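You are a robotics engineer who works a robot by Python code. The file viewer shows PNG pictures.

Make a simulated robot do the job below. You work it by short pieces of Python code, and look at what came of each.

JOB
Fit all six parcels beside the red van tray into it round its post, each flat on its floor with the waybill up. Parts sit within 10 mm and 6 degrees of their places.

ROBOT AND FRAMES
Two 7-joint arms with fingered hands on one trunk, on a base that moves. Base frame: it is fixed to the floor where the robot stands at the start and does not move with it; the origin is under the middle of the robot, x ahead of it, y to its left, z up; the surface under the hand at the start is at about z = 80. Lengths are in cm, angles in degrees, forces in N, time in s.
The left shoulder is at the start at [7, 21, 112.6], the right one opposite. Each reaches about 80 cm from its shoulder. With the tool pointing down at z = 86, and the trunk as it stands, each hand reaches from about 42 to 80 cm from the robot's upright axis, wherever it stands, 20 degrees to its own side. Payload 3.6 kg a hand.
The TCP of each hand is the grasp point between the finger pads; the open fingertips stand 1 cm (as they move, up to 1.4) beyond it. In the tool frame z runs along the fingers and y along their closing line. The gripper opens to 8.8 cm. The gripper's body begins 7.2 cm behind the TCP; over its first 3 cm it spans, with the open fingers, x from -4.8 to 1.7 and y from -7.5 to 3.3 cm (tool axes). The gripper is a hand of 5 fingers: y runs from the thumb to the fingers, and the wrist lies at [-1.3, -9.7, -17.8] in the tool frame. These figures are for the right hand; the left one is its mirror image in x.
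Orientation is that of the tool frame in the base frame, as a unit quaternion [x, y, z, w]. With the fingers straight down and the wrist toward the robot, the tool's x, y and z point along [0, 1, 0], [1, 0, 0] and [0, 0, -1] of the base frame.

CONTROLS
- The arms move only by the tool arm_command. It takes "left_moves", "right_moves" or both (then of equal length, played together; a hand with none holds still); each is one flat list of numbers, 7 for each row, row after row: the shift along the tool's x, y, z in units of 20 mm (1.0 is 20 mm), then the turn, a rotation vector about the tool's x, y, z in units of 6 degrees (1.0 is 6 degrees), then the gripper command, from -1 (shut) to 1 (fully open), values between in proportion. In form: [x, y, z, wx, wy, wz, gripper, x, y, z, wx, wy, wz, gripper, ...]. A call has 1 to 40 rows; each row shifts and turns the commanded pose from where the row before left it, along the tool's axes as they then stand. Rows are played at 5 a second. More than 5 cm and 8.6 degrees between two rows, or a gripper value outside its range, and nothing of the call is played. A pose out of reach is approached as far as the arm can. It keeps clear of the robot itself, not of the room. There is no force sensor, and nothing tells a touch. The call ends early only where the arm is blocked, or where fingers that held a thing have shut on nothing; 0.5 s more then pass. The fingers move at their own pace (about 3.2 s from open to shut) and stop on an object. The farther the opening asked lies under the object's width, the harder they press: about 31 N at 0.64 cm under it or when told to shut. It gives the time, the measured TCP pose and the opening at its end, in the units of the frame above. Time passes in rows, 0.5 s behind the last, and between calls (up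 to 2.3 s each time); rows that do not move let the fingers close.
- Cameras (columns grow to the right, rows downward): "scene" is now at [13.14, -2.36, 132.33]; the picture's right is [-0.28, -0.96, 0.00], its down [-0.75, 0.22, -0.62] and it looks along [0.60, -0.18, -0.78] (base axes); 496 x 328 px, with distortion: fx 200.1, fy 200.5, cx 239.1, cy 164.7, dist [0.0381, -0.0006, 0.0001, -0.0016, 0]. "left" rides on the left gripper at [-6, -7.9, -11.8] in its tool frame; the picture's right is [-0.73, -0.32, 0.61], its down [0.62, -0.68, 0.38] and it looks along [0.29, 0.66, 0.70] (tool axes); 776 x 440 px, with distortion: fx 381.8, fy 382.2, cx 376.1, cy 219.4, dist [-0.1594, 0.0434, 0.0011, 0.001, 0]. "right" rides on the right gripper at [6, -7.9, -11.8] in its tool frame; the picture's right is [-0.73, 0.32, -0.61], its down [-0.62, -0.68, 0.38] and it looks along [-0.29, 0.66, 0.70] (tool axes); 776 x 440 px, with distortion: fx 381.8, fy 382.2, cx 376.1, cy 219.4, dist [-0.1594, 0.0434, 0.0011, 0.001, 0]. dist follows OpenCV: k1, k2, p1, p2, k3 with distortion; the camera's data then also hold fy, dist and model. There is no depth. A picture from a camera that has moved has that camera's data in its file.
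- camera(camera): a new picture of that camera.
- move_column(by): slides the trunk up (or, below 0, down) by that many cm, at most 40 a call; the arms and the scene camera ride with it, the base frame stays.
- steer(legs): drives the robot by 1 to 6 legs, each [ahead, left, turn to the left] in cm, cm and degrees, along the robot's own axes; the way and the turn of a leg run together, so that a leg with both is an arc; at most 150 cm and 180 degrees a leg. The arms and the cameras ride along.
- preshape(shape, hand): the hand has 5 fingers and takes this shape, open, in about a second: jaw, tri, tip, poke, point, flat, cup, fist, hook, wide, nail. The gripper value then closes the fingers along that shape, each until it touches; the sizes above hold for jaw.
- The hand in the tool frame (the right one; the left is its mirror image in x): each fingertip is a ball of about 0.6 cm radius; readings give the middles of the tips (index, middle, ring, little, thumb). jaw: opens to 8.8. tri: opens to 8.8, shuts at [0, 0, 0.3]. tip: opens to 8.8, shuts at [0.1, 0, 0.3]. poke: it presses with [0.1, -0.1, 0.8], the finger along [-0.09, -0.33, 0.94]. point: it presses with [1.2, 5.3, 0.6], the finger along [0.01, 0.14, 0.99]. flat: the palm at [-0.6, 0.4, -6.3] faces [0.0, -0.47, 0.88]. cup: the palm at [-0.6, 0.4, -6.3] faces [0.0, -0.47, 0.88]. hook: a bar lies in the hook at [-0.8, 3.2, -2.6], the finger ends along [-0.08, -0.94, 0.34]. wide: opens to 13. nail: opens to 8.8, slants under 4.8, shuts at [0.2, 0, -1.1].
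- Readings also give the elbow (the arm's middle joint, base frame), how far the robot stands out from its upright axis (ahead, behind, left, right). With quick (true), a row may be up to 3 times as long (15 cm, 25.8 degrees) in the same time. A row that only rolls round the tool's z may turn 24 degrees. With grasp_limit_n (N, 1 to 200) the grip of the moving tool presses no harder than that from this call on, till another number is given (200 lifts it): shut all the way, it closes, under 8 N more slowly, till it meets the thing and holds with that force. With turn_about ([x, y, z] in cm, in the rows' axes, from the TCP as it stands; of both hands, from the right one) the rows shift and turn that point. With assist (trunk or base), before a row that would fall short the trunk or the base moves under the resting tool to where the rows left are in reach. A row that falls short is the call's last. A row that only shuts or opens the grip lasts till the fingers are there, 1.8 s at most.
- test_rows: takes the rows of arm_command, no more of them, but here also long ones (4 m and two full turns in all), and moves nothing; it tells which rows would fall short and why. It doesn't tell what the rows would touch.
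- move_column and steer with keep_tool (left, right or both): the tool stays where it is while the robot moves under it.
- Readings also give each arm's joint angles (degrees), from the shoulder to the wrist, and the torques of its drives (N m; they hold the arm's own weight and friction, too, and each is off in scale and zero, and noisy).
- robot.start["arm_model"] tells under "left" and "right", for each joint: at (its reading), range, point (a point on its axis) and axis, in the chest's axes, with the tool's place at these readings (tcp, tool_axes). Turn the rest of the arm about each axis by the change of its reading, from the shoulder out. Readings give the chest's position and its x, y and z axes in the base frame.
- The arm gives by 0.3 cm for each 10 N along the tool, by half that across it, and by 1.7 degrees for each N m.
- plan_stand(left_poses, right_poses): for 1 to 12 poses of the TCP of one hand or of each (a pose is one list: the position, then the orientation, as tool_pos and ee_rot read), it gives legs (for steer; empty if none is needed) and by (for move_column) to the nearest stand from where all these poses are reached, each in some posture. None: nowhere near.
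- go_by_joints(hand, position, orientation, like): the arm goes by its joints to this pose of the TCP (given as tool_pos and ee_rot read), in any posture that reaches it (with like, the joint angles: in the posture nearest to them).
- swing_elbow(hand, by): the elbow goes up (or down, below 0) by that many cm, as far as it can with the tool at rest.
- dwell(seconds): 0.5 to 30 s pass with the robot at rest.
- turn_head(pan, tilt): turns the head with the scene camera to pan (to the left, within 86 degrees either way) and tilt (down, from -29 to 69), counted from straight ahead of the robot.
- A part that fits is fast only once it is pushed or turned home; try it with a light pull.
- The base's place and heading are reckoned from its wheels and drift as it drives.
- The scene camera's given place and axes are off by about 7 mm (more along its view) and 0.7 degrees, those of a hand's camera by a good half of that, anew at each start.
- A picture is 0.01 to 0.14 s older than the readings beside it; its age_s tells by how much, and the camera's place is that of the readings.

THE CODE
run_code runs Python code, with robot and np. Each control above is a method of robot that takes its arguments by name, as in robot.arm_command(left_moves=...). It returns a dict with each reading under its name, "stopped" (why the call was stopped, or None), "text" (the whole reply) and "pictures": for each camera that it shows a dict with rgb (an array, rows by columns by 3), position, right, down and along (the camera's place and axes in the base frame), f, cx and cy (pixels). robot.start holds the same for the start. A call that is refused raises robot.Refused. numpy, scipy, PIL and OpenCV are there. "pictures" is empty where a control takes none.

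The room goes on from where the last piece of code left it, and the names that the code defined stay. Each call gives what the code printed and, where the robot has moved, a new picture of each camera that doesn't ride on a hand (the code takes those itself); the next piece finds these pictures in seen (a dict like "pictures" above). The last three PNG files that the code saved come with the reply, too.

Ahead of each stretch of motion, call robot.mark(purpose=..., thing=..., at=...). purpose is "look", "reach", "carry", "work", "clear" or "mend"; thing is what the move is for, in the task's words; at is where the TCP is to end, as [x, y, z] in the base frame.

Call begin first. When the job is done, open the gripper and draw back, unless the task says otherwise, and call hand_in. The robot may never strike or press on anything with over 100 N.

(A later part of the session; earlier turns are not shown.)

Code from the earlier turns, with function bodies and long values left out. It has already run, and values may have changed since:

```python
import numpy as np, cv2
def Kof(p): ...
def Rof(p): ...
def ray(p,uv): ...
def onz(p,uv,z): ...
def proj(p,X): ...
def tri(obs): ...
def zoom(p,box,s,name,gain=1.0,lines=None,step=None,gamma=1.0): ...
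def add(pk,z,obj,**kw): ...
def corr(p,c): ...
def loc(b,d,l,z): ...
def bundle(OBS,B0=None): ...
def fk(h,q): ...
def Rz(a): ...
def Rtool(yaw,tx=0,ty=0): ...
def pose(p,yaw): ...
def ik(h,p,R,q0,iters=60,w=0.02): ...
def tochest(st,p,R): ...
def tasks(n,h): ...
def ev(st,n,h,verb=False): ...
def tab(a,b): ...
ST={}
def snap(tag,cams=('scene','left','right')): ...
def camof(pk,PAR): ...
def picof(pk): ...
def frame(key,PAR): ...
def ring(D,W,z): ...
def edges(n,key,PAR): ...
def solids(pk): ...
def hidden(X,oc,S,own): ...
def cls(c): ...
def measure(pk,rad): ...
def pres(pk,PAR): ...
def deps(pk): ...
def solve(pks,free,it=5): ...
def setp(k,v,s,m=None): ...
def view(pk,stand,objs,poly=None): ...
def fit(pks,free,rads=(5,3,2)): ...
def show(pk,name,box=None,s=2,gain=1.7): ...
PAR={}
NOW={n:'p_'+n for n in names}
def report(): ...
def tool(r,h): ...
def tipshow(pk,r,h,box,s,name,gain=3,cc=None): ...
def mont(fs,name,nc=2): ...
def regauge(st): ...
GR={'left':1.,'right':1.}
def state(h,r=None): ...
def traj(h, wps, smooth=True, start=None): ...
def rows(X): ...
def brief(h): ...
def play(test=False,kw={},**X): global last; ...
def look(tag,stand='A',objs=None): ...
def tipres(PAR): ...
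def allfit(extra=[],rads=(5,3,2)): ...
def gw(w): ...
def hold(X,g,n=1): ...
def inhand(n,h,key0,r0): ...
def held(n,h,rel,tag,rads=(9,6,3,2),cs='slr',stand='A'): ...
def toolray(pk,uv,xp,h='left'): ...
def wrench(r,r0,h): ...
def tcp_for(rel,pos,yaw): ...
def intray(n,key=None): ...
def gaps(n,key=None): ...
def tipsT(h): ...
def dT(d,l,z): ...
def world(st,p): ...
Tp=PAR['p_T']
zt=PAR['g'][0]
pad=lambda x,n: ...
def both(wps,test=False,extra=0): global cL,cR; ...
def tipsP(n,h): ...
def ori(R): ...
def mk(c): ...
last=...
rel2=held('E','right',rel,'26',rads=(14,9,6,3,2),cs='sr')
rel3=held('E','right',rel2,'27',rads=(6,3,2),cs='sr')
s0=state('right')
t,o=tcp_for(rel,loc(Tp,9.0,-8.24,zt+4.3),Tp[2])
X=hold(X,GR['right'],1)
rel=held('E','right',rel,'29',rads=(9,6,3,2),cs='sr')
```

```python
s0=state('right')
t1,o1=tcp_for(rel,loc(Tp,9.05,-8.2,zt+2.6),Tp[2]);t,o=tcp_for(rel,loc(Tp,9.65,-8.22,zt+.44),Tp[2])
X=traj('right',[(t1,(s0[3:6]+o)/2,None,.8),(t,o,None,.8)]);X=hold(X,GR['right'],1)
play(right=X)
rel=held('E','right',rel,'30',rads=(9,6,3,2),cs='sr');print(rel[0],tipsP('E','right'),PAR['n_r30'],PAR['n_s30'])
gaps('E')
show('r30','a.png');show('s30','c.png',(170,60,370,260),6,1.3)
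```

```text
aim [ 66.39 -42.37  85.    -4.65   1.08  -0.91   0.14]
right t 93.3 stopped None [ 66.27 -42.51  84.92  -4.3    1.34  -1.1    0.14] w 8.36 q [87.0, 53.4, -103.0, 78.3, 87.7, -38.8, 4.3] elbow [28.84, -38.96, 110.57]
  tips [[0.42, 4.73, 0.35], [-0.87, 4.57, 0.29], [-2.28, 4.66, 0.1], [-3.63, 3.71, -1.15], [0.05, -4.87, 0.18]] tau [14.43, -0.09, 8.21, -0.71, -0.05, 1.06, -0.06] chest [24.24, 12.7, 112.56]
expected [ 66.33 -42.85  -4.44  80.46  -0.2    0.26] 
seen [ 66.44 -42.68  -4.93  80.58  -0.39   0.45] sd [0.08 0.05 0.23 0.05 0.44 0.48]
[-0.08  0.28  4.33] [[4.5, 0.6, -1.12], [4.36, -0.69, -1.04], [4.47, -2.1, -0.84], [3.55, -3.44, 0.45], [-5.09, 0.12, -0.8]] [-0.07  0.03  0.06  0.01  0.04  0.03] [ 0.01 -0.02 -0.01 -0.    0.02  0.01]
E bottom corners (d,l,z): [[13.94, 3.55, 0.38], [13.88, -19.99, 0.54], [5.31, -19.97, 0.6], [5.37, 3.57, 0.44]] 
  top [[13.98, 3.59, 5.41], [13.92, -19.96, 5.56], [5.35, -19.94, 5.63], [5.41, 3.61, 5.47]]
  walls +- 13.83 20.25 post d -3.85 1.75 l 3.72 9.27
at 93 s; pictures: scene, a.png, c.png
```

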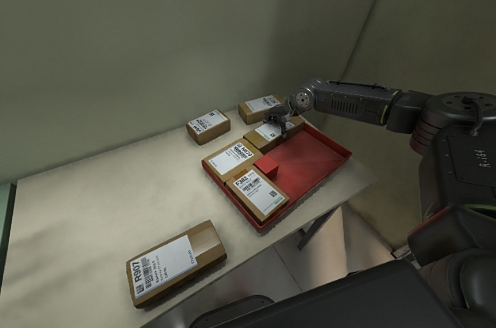

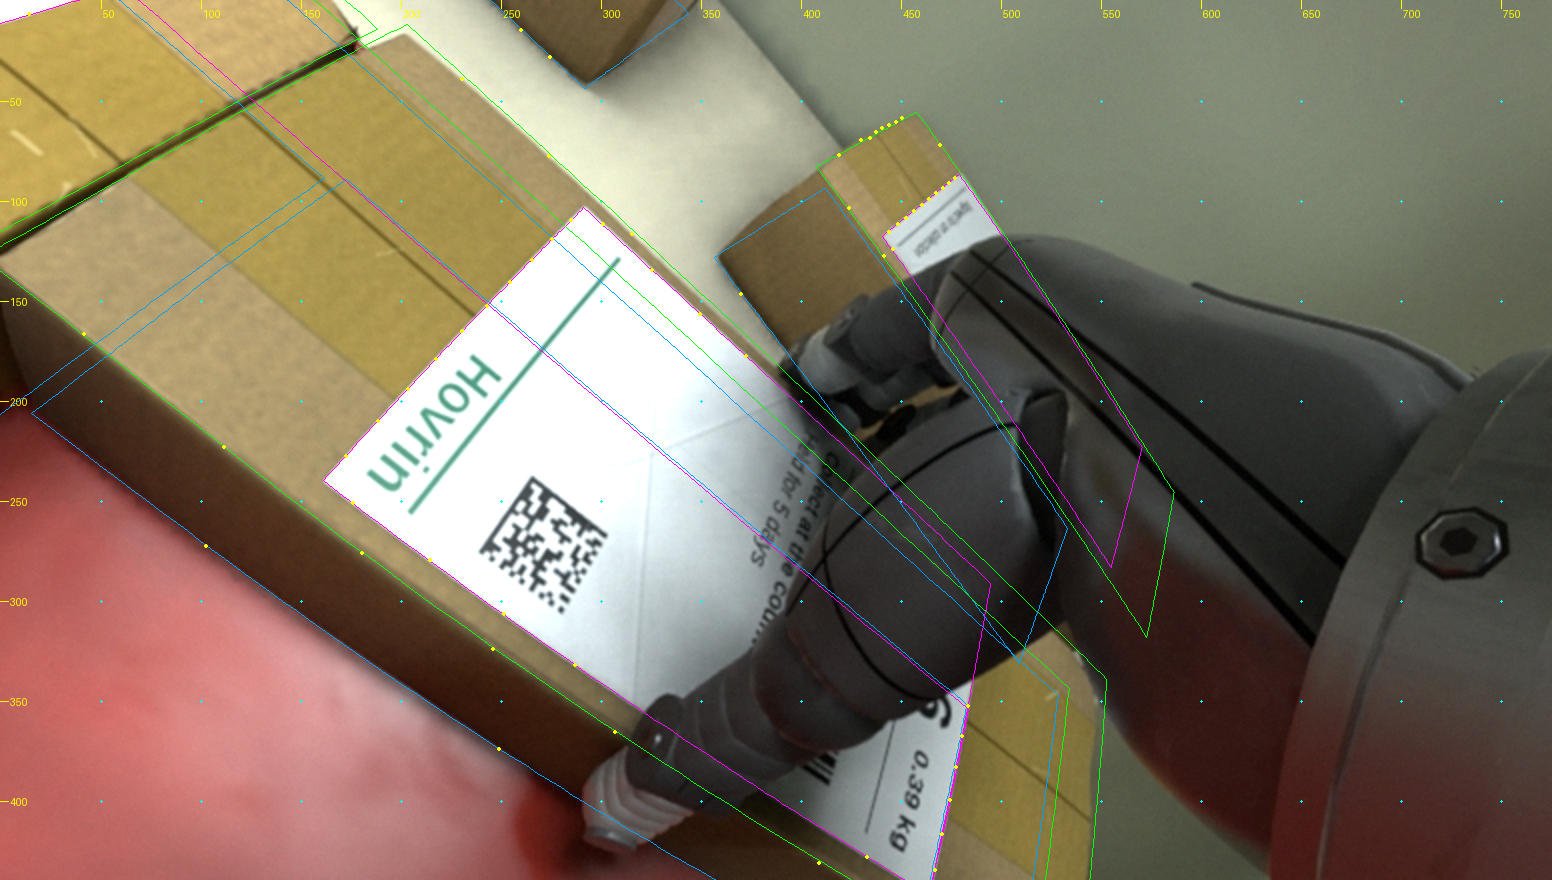

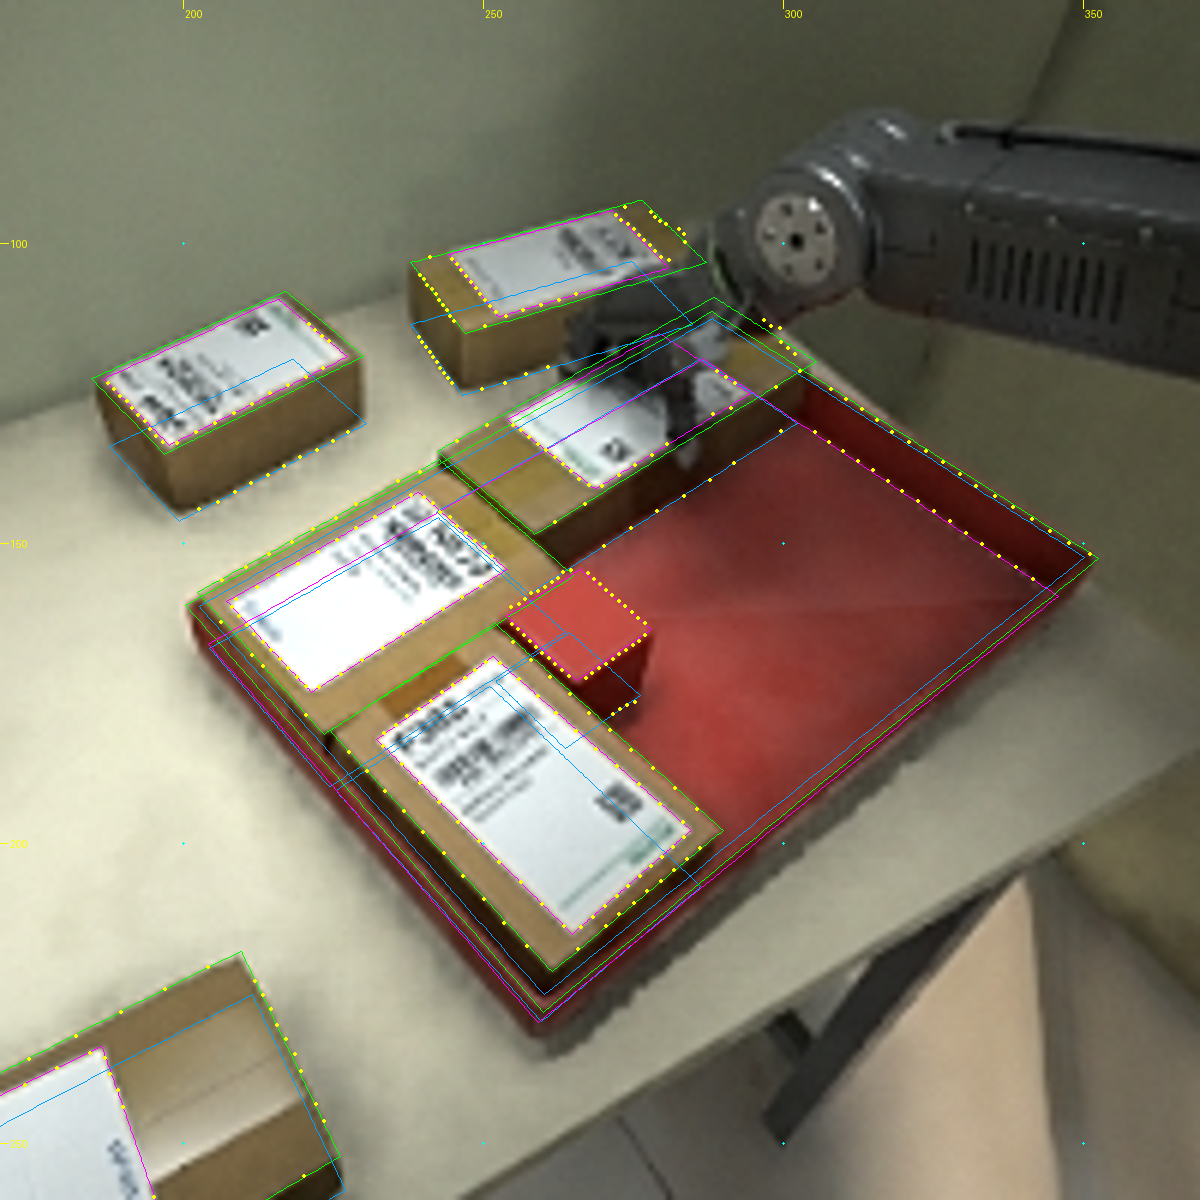

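```python
pR=PAR['p_R']
s0=state('right');s1=s0.copy();s1[6]=gw(11.3)
X=np.r_[[s0,s1],traj('right',[(s0[:3]+[0,0,3.8],s0[3:6],None,2.),(loc(pR,0,-2.5,88.3),pR[2],None,4.2),(loc(pR,0,.3,87),pR[2],None,2.)],start=s1)[1:]]
X2=traj('right',[(loc(pR,0,.3,83.8),pR[2],None,1.6),(loc(pR,0,-2,91.5),pR[2],None,3)],start=X[-1])
r=play(test=True,right=np.r_[X,X2[1:]])
```

```text
26 every row is in reach
right fingertips at the last pose, as now bent (base frame): [[57.9, 4.5, 91.2], [57.5, 3.3, 91.2], [57.2, 1.9, 91.4], [55.9, 0.9, 92.6], [48.5, 6.5, 91.3]]
at 93 s; pictures: scene
```

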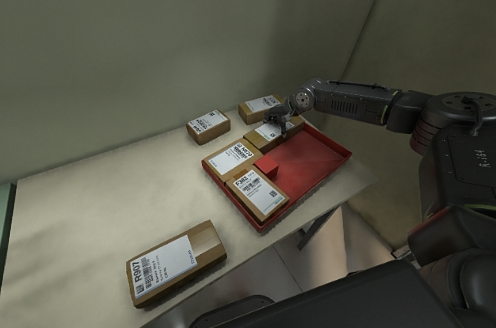

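```python
robot.mark(purpose='clear',thing='parcel E836',at=[float(v) for v in s0[:3]])
play(right=X[:2])
robot.mark(purpose='reach',thing='parcel R907',at=[float(v) for v in loc(pR,0,.3,83.8)])
play(right=X[1:])
NOW['E']='p_Ein';setp('p_Ein',PAR['h_E30'][:3],[3,3,10]);NOW['R']='p_R2';setp('p_R2',PAR['p_R'],[3,3,10]);look('31')
sd=fit(['s31','r31'],['p_R2','n_s31','n_r31'],(8,5,3,2));print(PAR['p_R'],PAR['p_R2'],PAR['n_r31'])
show('r31','b.png');show('s31','c.png',(50,60,370,320),4,1.3)
```

```text
aim [ 66.27 -42.51  84.92  -4.3    1.34  -1.1    0.74]
right t 94.9 stopped None [ 66.45 -42.49  84.86  -4.3    1.5   -1.11   0.74] w 11.28 q [86.8, 53.3, -102.9, 78.1, 87.8, -38.8, 4.1] elbow [29.03, -38.77, 110.82]
  tips [[0.51, 6.22, -0.61], [-0.82, 6.27, -0.4], [-2.33, 6.27, -0.71], [-3.57, 5.73, -2.37], [0.04, -6.29, -0.63]] tau [13.4, 0.49, 6.39, -0.3, -0.04, 0.5, -0.04] chest [24.24, 12.73, 112.55]
aim [ 53.46   7.5   87.   -14.31   0.     0.     0.74]
right t 99.6 stopped None [ 53.72   7.52  87.06 -14.54  -0.23   0.11   0.74] w 11.27 q [110.0, -10.3, -115.2, 131.4, 56.7, -81.1, 137.6] elbow [49.88, -14.87, 121.55]
  tips [[0.5, 6.16, -0.53], [-0.82, 6.27, -0.4], [-2.33, 6.27, -0.71], [-3.57, 5.73, -2.37], [0.04, -6.29, -0.63]] tau [8.7, 2.66, 4.54, 0.01, -0.44, -0.3, 0.06] chest [24.3, 12.84, 112.5]
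[ 53.39   7.21 -14.31] [ 53.39   7.17 -14.19] [-0.01 -0.03 -0.04 -0.    0.06  0.  ]
at 100 s; pictures: scene, b.png, c.png
```

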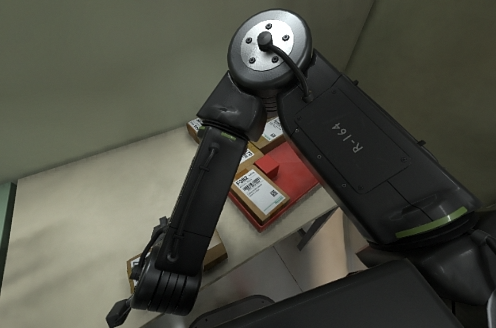

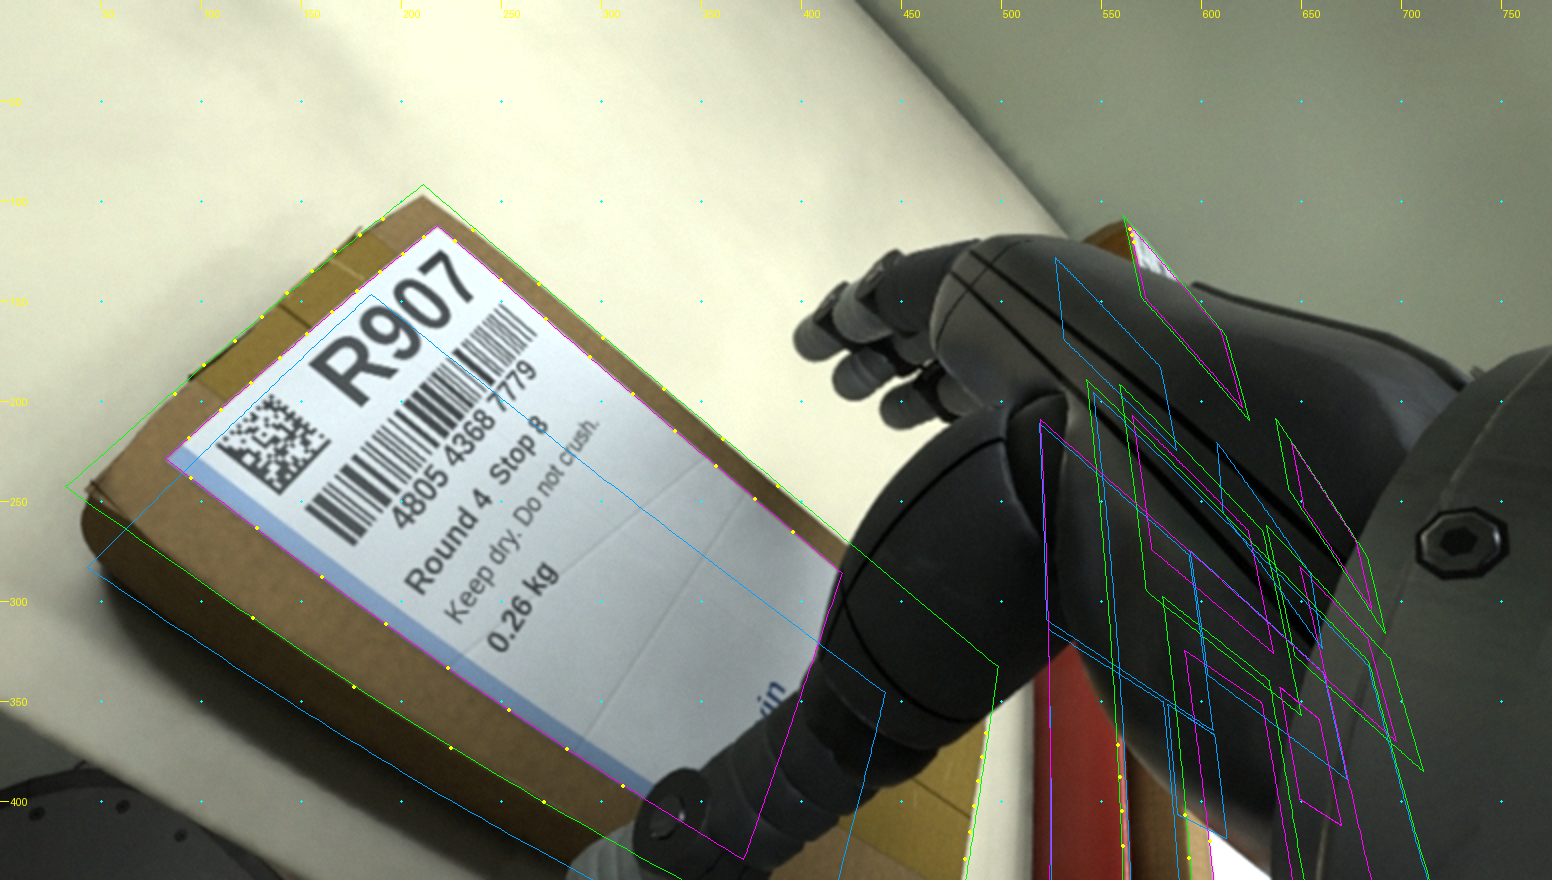

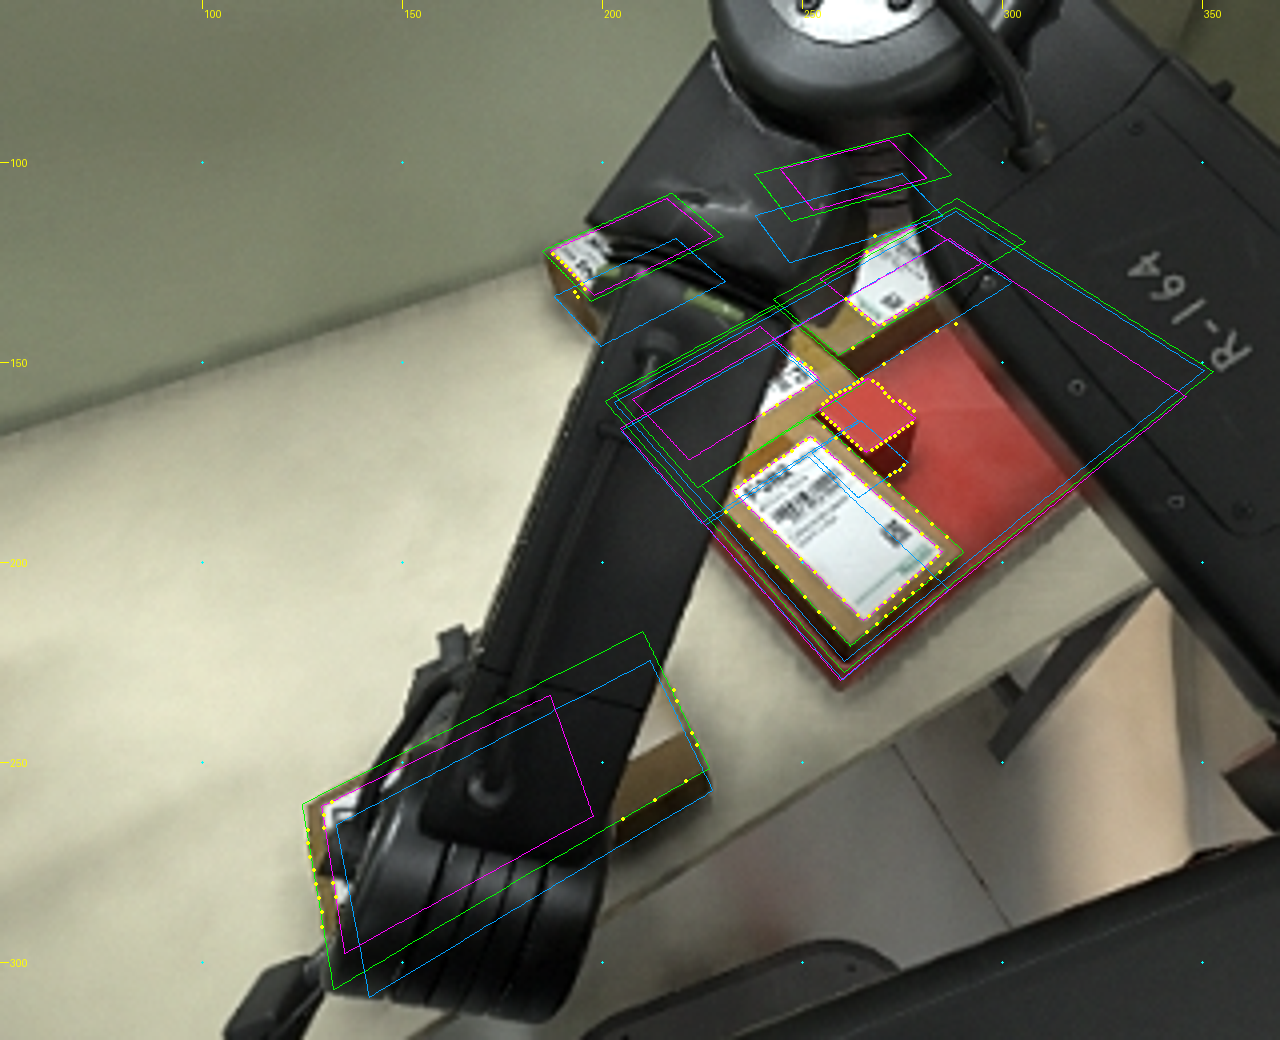

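```python
pR=PAR['p_R2']
X=traj('right',[(loc(pR,0,.25,83.62),pR[2],None,1.7)])
X=hold(X,GR['right'],1);X=hold(X,gw(8.4),6)
play(right=X)
look('32')
sd=fit(['s32','r32'],['p_R2','n_s32','n_r32'],(8,5,3,2));print(PAR['p_R2'],PAR['n_r32'])
rel=inhand('R','right','p_R2',last);print(rel[0],tipsP('R','right'))
show('r32','a.png')
if 9.1<last['right_width']<10 and abs(state('right')[2]-83.85)<.4:
    robot.mark(purpose='carry',thing='parcel R907',at=[float(v) for v in loc(Tp,-8.9,-.6,84.5)])
    s0=X[-1].copy()
    X=traj('right',[(s0[:3]+[0,0,1.8],s0[3],None,.9)],start=s0)
    play(right=X)
    rel2=held('R','right',rel,'33',rads=(14,9,6,3,2),cs='sr');print(rel2[0],tipsP('R','right'))
    show('r33','b.png')
```

```text
aim [ 53.45   7.41  83.62 -14.19   0.     0.     0.29]
right t 103.2 stopped None [ 53.64   7.38  83.99 -14.06   0.     0.     0.29] w 9.06 q [105.7, -12.2, -120.4, 129.6, 51.3, -80.7, 139.6] elbow [50.59, -14.05, 119.09]
  tips [[0.53, 5.53, -0.03], [-0.92, 5.05, 0.34], [-2.3, 5.29, -0.11], [-3.6, 4.31, -1.34], [-0.02, -5.51, -0.1]] tau [8.13, 1.85, 2.67, -0.36, 0.3, 0.19, -0.15] chest [24.21, 12.94, 112.46]
[ 53.46   7.16 -14.15] [ 0.01 -0.03 -0.05  0.01  0.04  0.01]
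[-0.26 -0.12  3.9 ] [[5.64, 0.8, -0.8], [5.17, -0.65, -1.17], [5.41, -2.03, -0.72], [4.43, -3.33, 0.51], [-5.39, 0.23, -0.73]]
at 103 s; pictures: scene, a.png
```

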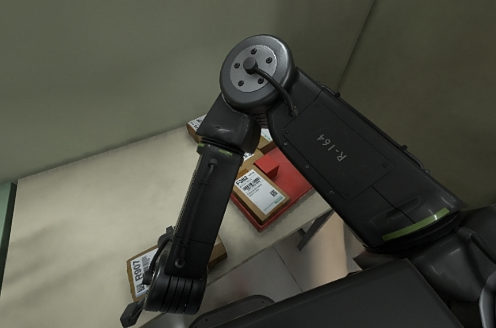

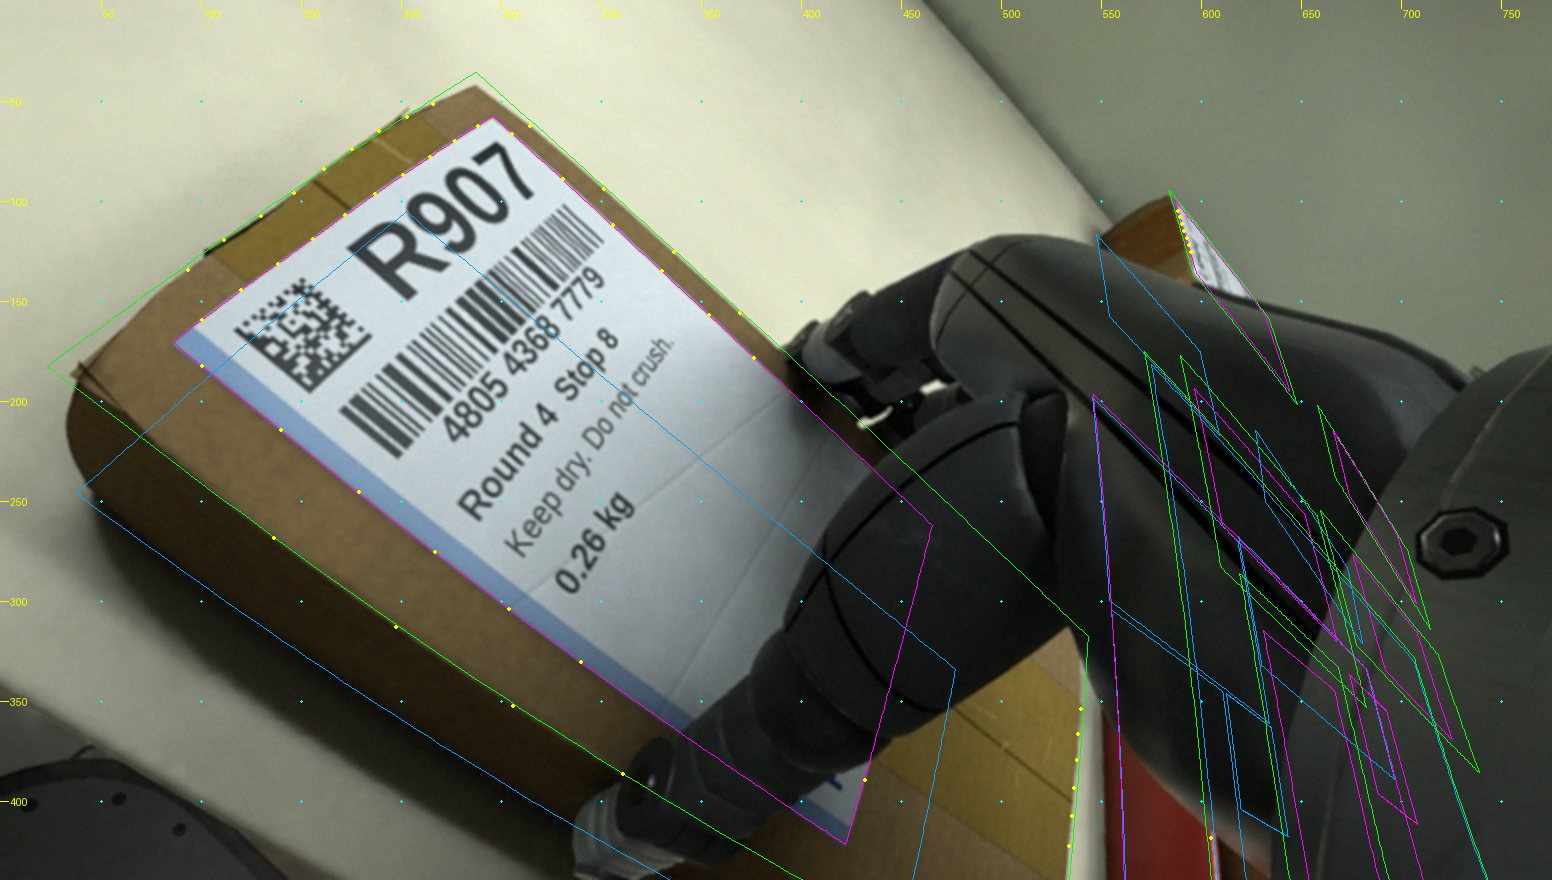

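```python
robot.mark(purpose='carry',thing='parcel R907',at=[float(v) for v in loc(Tp,-8.9,-.6,84.5)])
s0=X[-1].copy()
X=traj('right',[(s0[:3]+[0,-.5,2.2],s0[3],None,1.2)],start=s0)
play(right=X)
rel=held('R','right',rel,'33',rads=(14,9,6,3,2),cs='sr');print(rel[0],tipsP('R','right'))
show('r33','b.png')
s0=state('right')
t,o=tcp_for(rel,loc(Tp,-9.0,-1.3,87.2),Tp[2]);print(t,o)
X=traj('right',[(s0[:3]+[0,-4.5,5.3],s0[3:6],None,2.4),(t+[.3,3,.4],o,None,3.8),(t,o,None,2.)]);X=hold(X,GR['right'],1)
r=play(test=True,right=X)
```

```text
aim [ 53.45   6.91  85.82 -14.19   0.     0.     0.29]
right t 104.6 stopped None [ 53.53   6.84  85.8  -13.97   0.39  -0.13   0.29] w 9.03 q [108.0, -9.6, -117.3, 131.6, 54.3, -80.8, 137.5] elbow [50.05, -15.04, 120.16]
  tips [[0.45, 5.38, -0.03], [-0.89, 5.16, 0.35], [-2.27, 5.16, 0.0], [-3.6, 4.31, -1.34], [0.05, -5.44, 0.02]] tau [10.41, 2.56, 5.13, -0.07, -0.62, -0.48, -0.04] chest [24.29, 12.9, 112.42]
expected [ 53.33   6.61 -14.06  81.91  -0.13   0.39] 
seen [ 53.56   6.75 -14.3   81.87   0.72   0.09] sd [0.08 0.05 0.25 0.05 0.32 0.38]
[-0.07  0.07  3.93] [[5.32, 0.61, -0.81], [5.11, -0.74, -1.17], [5.12, -2.11, -0.8], [4.28, -3.43, 0.57], [-5.49, 0.15, -0.79]]
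[ 48.41 -34.11  91.13] [-4.46  0.31 -0.85]
17 right hand would fall short: row 6, 7, 8, 9, 10, 11, 12, 13, 14, 15 (row 6: joint 4 at its end (1 is at the shoulder); short by 2.4 cm and 1.0 degrees; another posture of the arm reaches the last pose; with assist the robot looks for a place from which the rows are in reach)
right fingertips at the last pose, as now bent (base frame): [[53.7, -33.9, 91.0], [53.4, -35.3, 90.8], [53.2, -36.7, 91.1], [52.3, -37.9, 92.5], [42.9, -33.5, 91.1]]
at 105 s; pictures: scene, b.png
```

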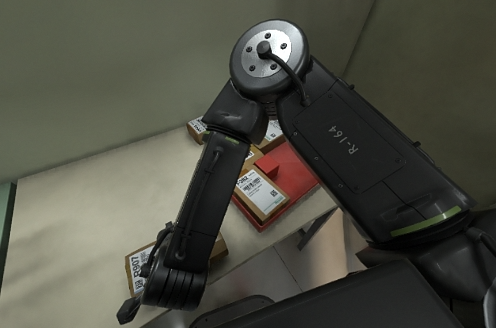

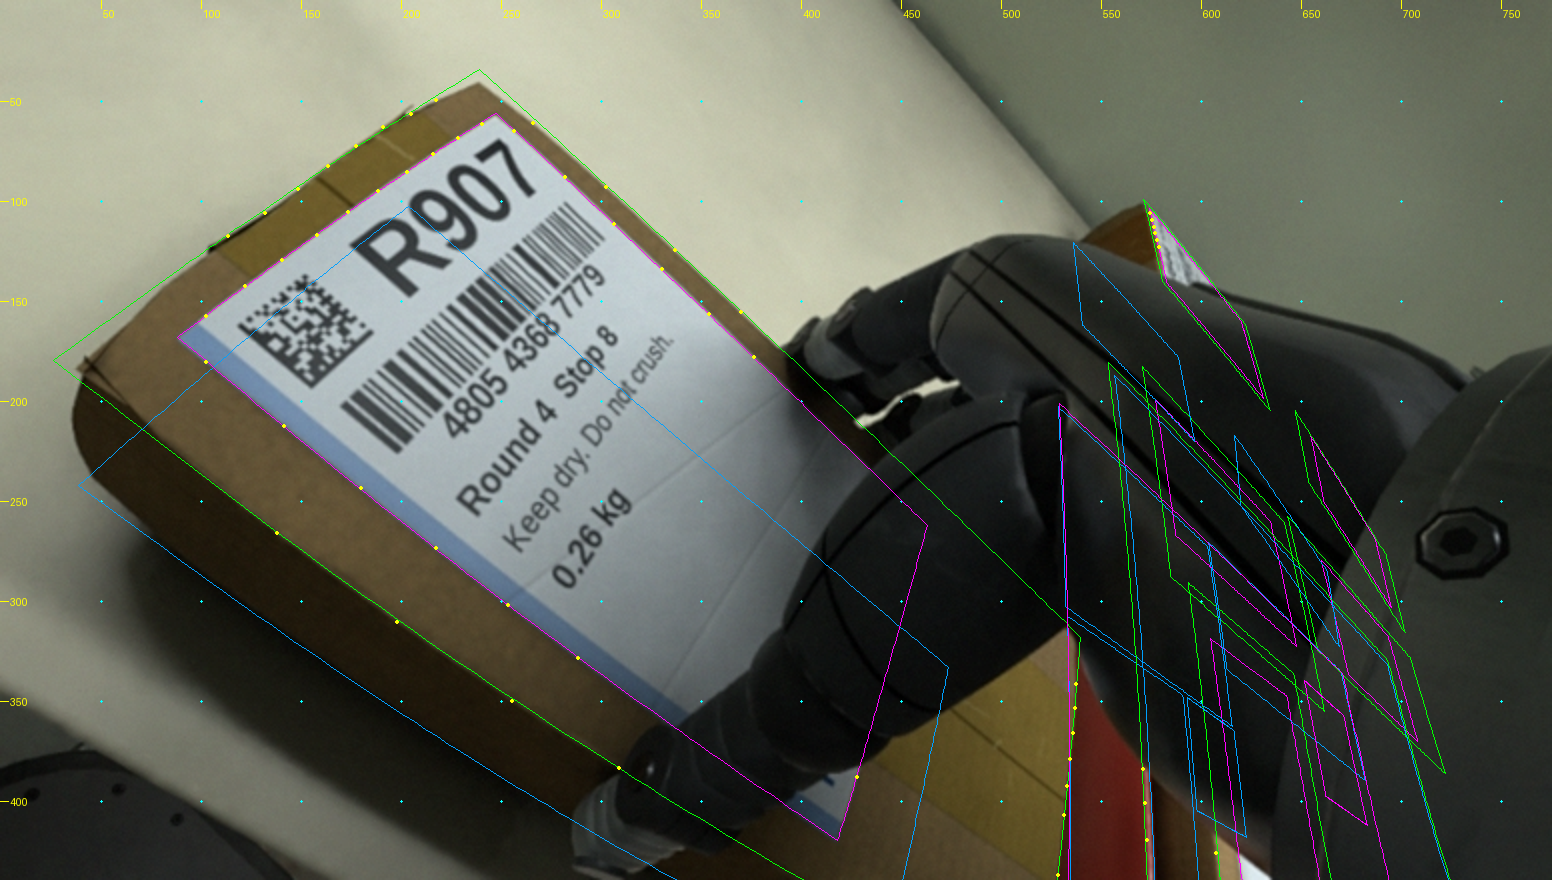

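```python
X=traj('right',[([56,3,91.3],s0[3:6],None,2.5),([58,-9,91.9],(-11,.3,-.4),None,3.2),([56,-21,91.9],(-7,.3,-.6),None,3.2),(t+[1.3,2.2,.5],o,None,3.2),(t,o,None,1.8)]);X=hold(X,GR['right'],1)
r=play(test=True,right=X)
if 'every row is in reach' in r['text']:
    play(right=X)
    rel=held('R','right',rel,'34',rads=(14,9,6,3,2),cs='sr');print(rel[0],tipsP('R','right'),PAR['n_r34'],PAR['n_s34'])
    gaps('R')
    show('r34','a.png');show('s34','c.png',(170,60,370,260),6,1.3)
```

```text
19 every row is in reach
right fingertips at the last pose, as now bent (base frame): [[53.6, -33.9, 91.0], [53.3, -35.3, 90.8], [53.2, -36.7, 91.1], [52.3, -37.9, 92.5], [42.8, -33.5, 91.1]]
aim [ 48.41 -34.11  91.13  -4.46   0.31  -0.85   0.29]
right t 109.4 stopped None [ 48.31 -34.17  91.19  -4.94   0.13  -0.65   0.29] w 8.83 q [114.0, 90.4, -121.4, 129.6, 70.6, -49.9, 23.4] elbow [9.52, -38.03, 112.12]
  tips [[0.45, 5.38, -0.03], [-0.89, 5.16, 0.35], [-2.3, 5.15, -0.01], [-3.6, 4.31, -1.34], [0.05, -5.44, 0.02]] tau [6.83, -4.23, 7.17, 0.93, -0.27, 0.64, 0.04] chest [24.13, 12.66, 112.61]
expected [ 48.37 -34.29  -5.27  87.26   0.19  -0.17] 
seen [ 48.35 -34.55  -5.22  87.08  -1.95  -0.93] sd [0.07 0.05 0.29 0.09 0.65 0.42]
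[-0.33  0.08  4.12] [[5.37, 0.71, -0.66], [5.15, -0.62, -1.07], [5.15, -2.04, -0.74], [4.34, -3.37, 0.58], [-5.45, 0.26, -0.52]] [ 0.07 -0.03  0.03 -0.01 -0.02  0.04] [ 0.01 -0.01 -0.01 -0.02 -0.01  0.02]
R bottom corners (d,l,z): [[-4.25, 8.59, 6.71], [-4.41, -11.9, 7.41], [-13.91, -11.83, 7.25], [-13.75, 8.66, 6.56]] 
  top [[-4.32, 8.76, 11.44], [-4.48, -11.73, 12.13], [-13.99, -11.66, 11.98], [-13.83, 8.82, 11.28]]
  walls +- 13.83 20.25 post d -3.85 1.75 l 3.72 9.27
at 109 s; pictures: scene, a.png, c.png
```

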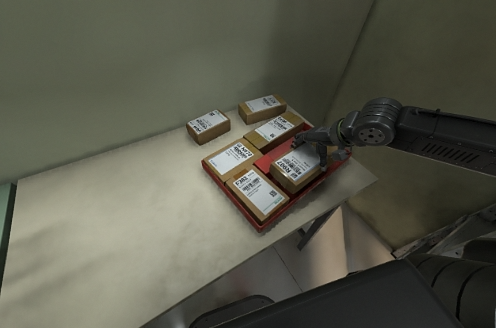

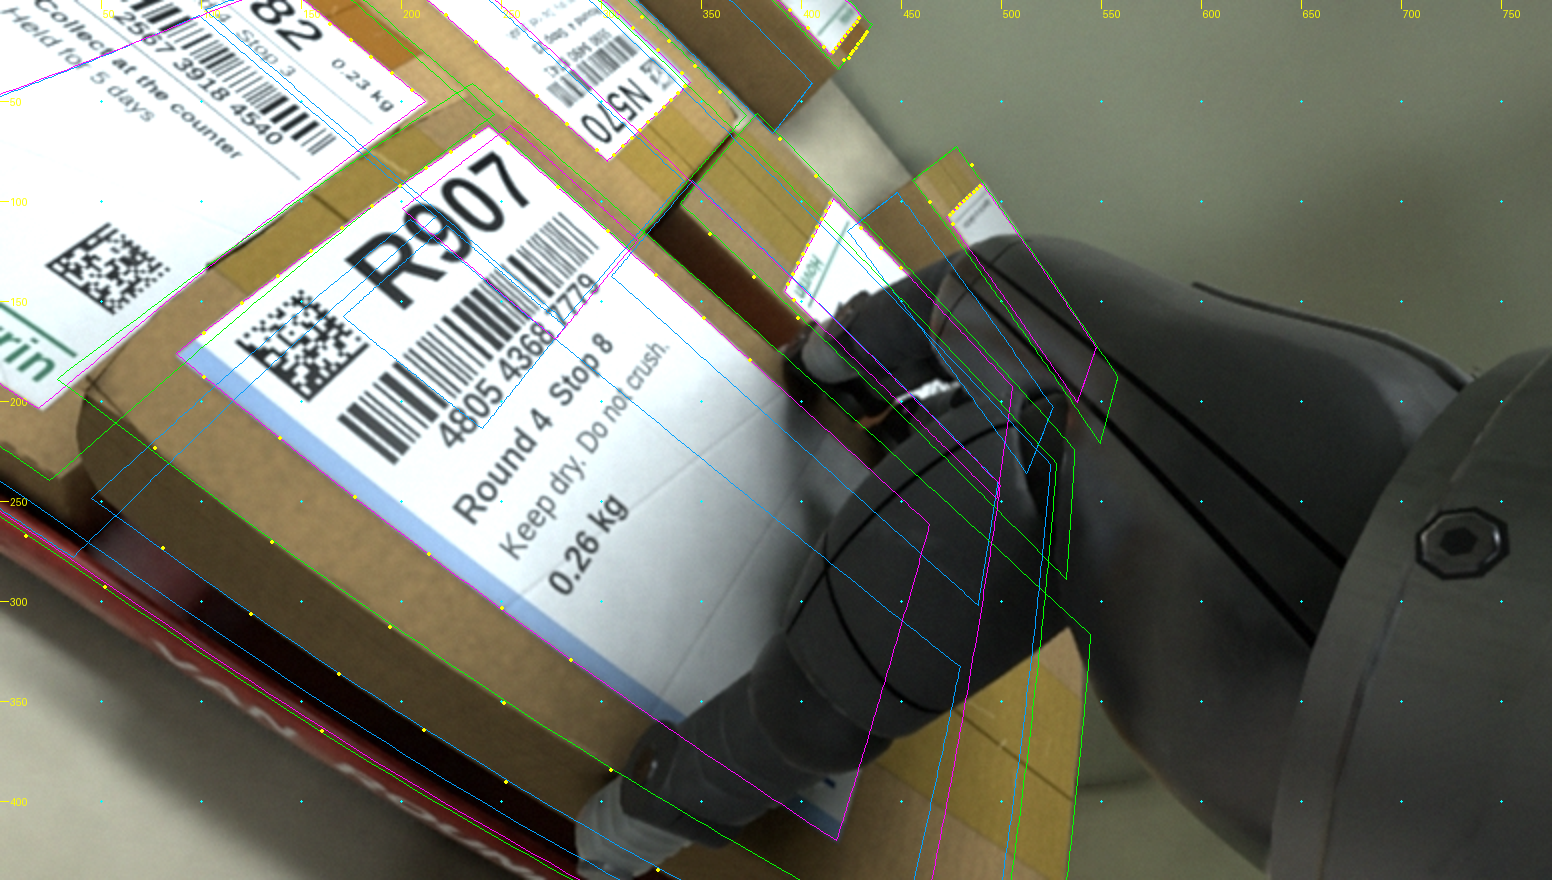

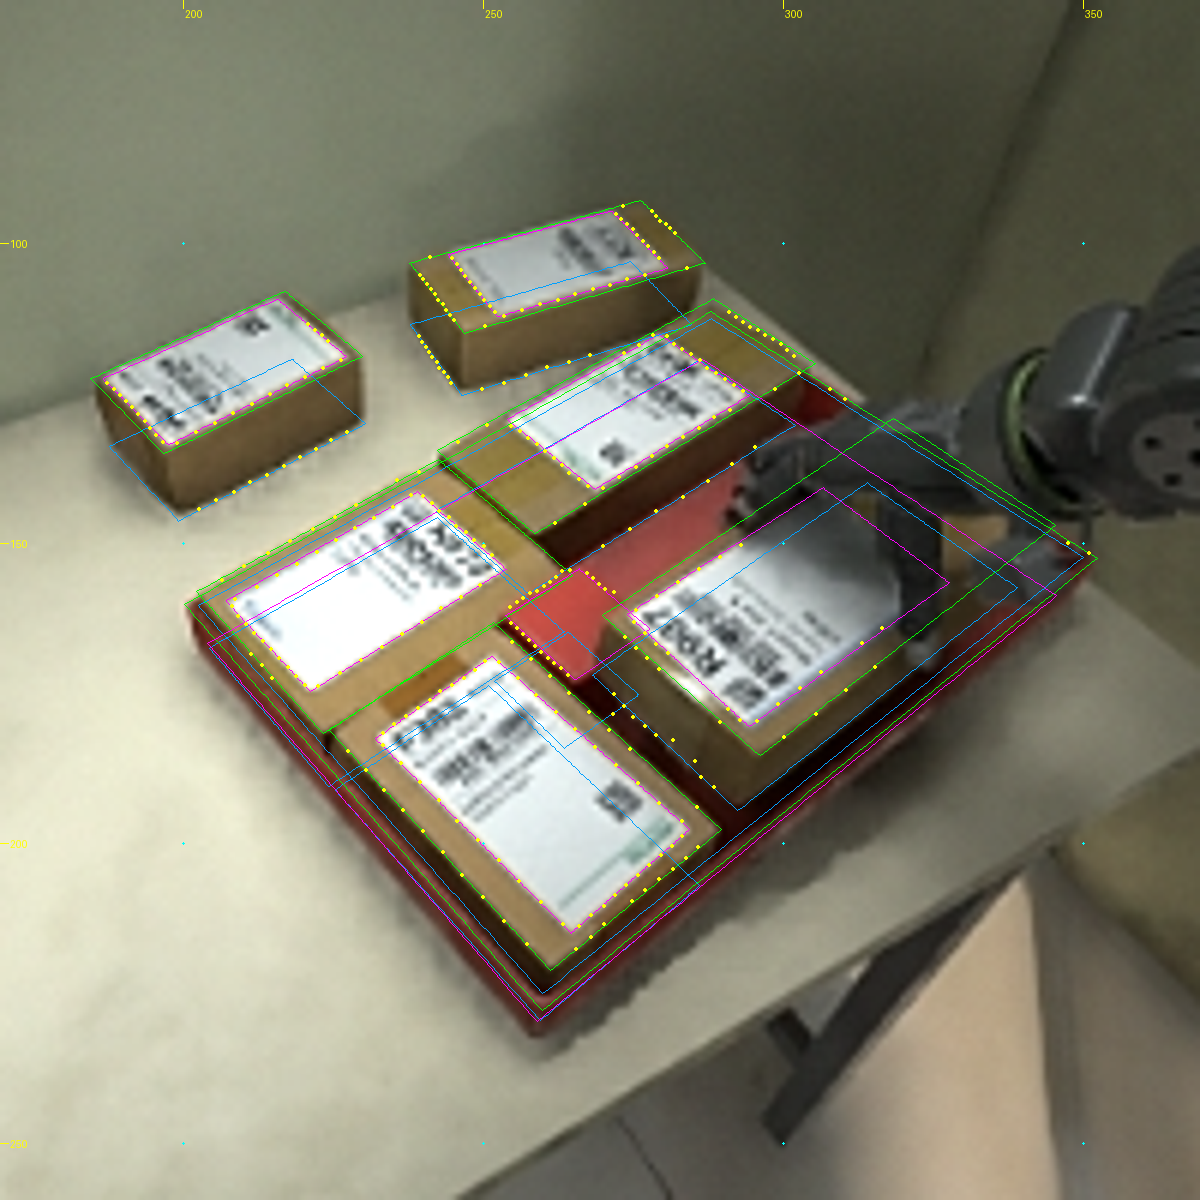

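```python
t,o=tcp_for(rel,loc(Tp,-8.8,-1.1,zt+4.35),Tp[2]+.2);print(t,o)
X=traj('right',[(t,o,None,1.)]);X=hold(X,GR['right'],1)
play(right=X)
rel=held('R','right',rel,'35',rads=(9,6,3,2),cs='sr');print(rel[0],tipsP('R','right'),PAR['n_r35'],PAR['n_s35'])
gaps('R')
show('r35','a.png',gain=2.2);show('s35','c.png',(170,60,370,260),6,1.3)
```

```text
[ 48.68 -33.82  88.57] [-4.3   1.05  1.3 ]
aim [ 48.68 -33.82  88.57  -4.3    1.05   1.3    0.29]
right t 110.8 stopped None [ 48.65 -33.56  88.29  -4.3    0.68   0.79   0.29] w 8.83 q [110.3, 88.2, -123.4, 127.6, 68.8, -44.9, 24.5] elbow [10.6, -38.22, 112.25]
  tips [[0.45, 5.38, -0.03], [-0.89, 5.16, 0.35], [-2.3, 5.15, -0.01], [-3.6, 4.31, -1.34], [0.05, -5.44, 0.02]] tau [6.13, -2.86, 6.99, 0.84, -0.25, 0.78, -0.01] chest [24.14, 12.66, 112.61]
expected [ 48.66 -33.83  -4.58  84.17  -0.51  -0.38] 
seen [ 48.73 -34.    -4.56  84.28  -0.16  -0.48] sd [0.08 0.03 0.3  0.06 0.4  0.61]
[-0.49  0.16  4.  ] [[5.29, 0.9, -0.79], [5.07, -0.44, -1.19], [5.07, -1.85, -0.85], [4.27, -3.18, 0.48], [-5.52, 0.45, -0.63]] [-0.02 -0.02  0.03 -0.05  0.07  0.03] [ 0.01 -0.01 -0.01 -0.02 -0.01  0.02]
R bottom corners (d,l,z): [[-4.03, 9.23, 4.2], [-3.95, -11.27, 4.26], [-13.45, -11.31, 4.18], [-13.54, 9.2, 4.12]] 
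  top [[-4.07, 9.25, 8.93], [-3.99, -11.25, 8.98], [-13.49, -11.29, 8.9], [-13.58, 9.21, 8.85]]
  walls +- 13.83 20.25 post d -3.85 1.75 l 3.72 9.27
at 111 s; pictures: scene, a.png, c.png
```

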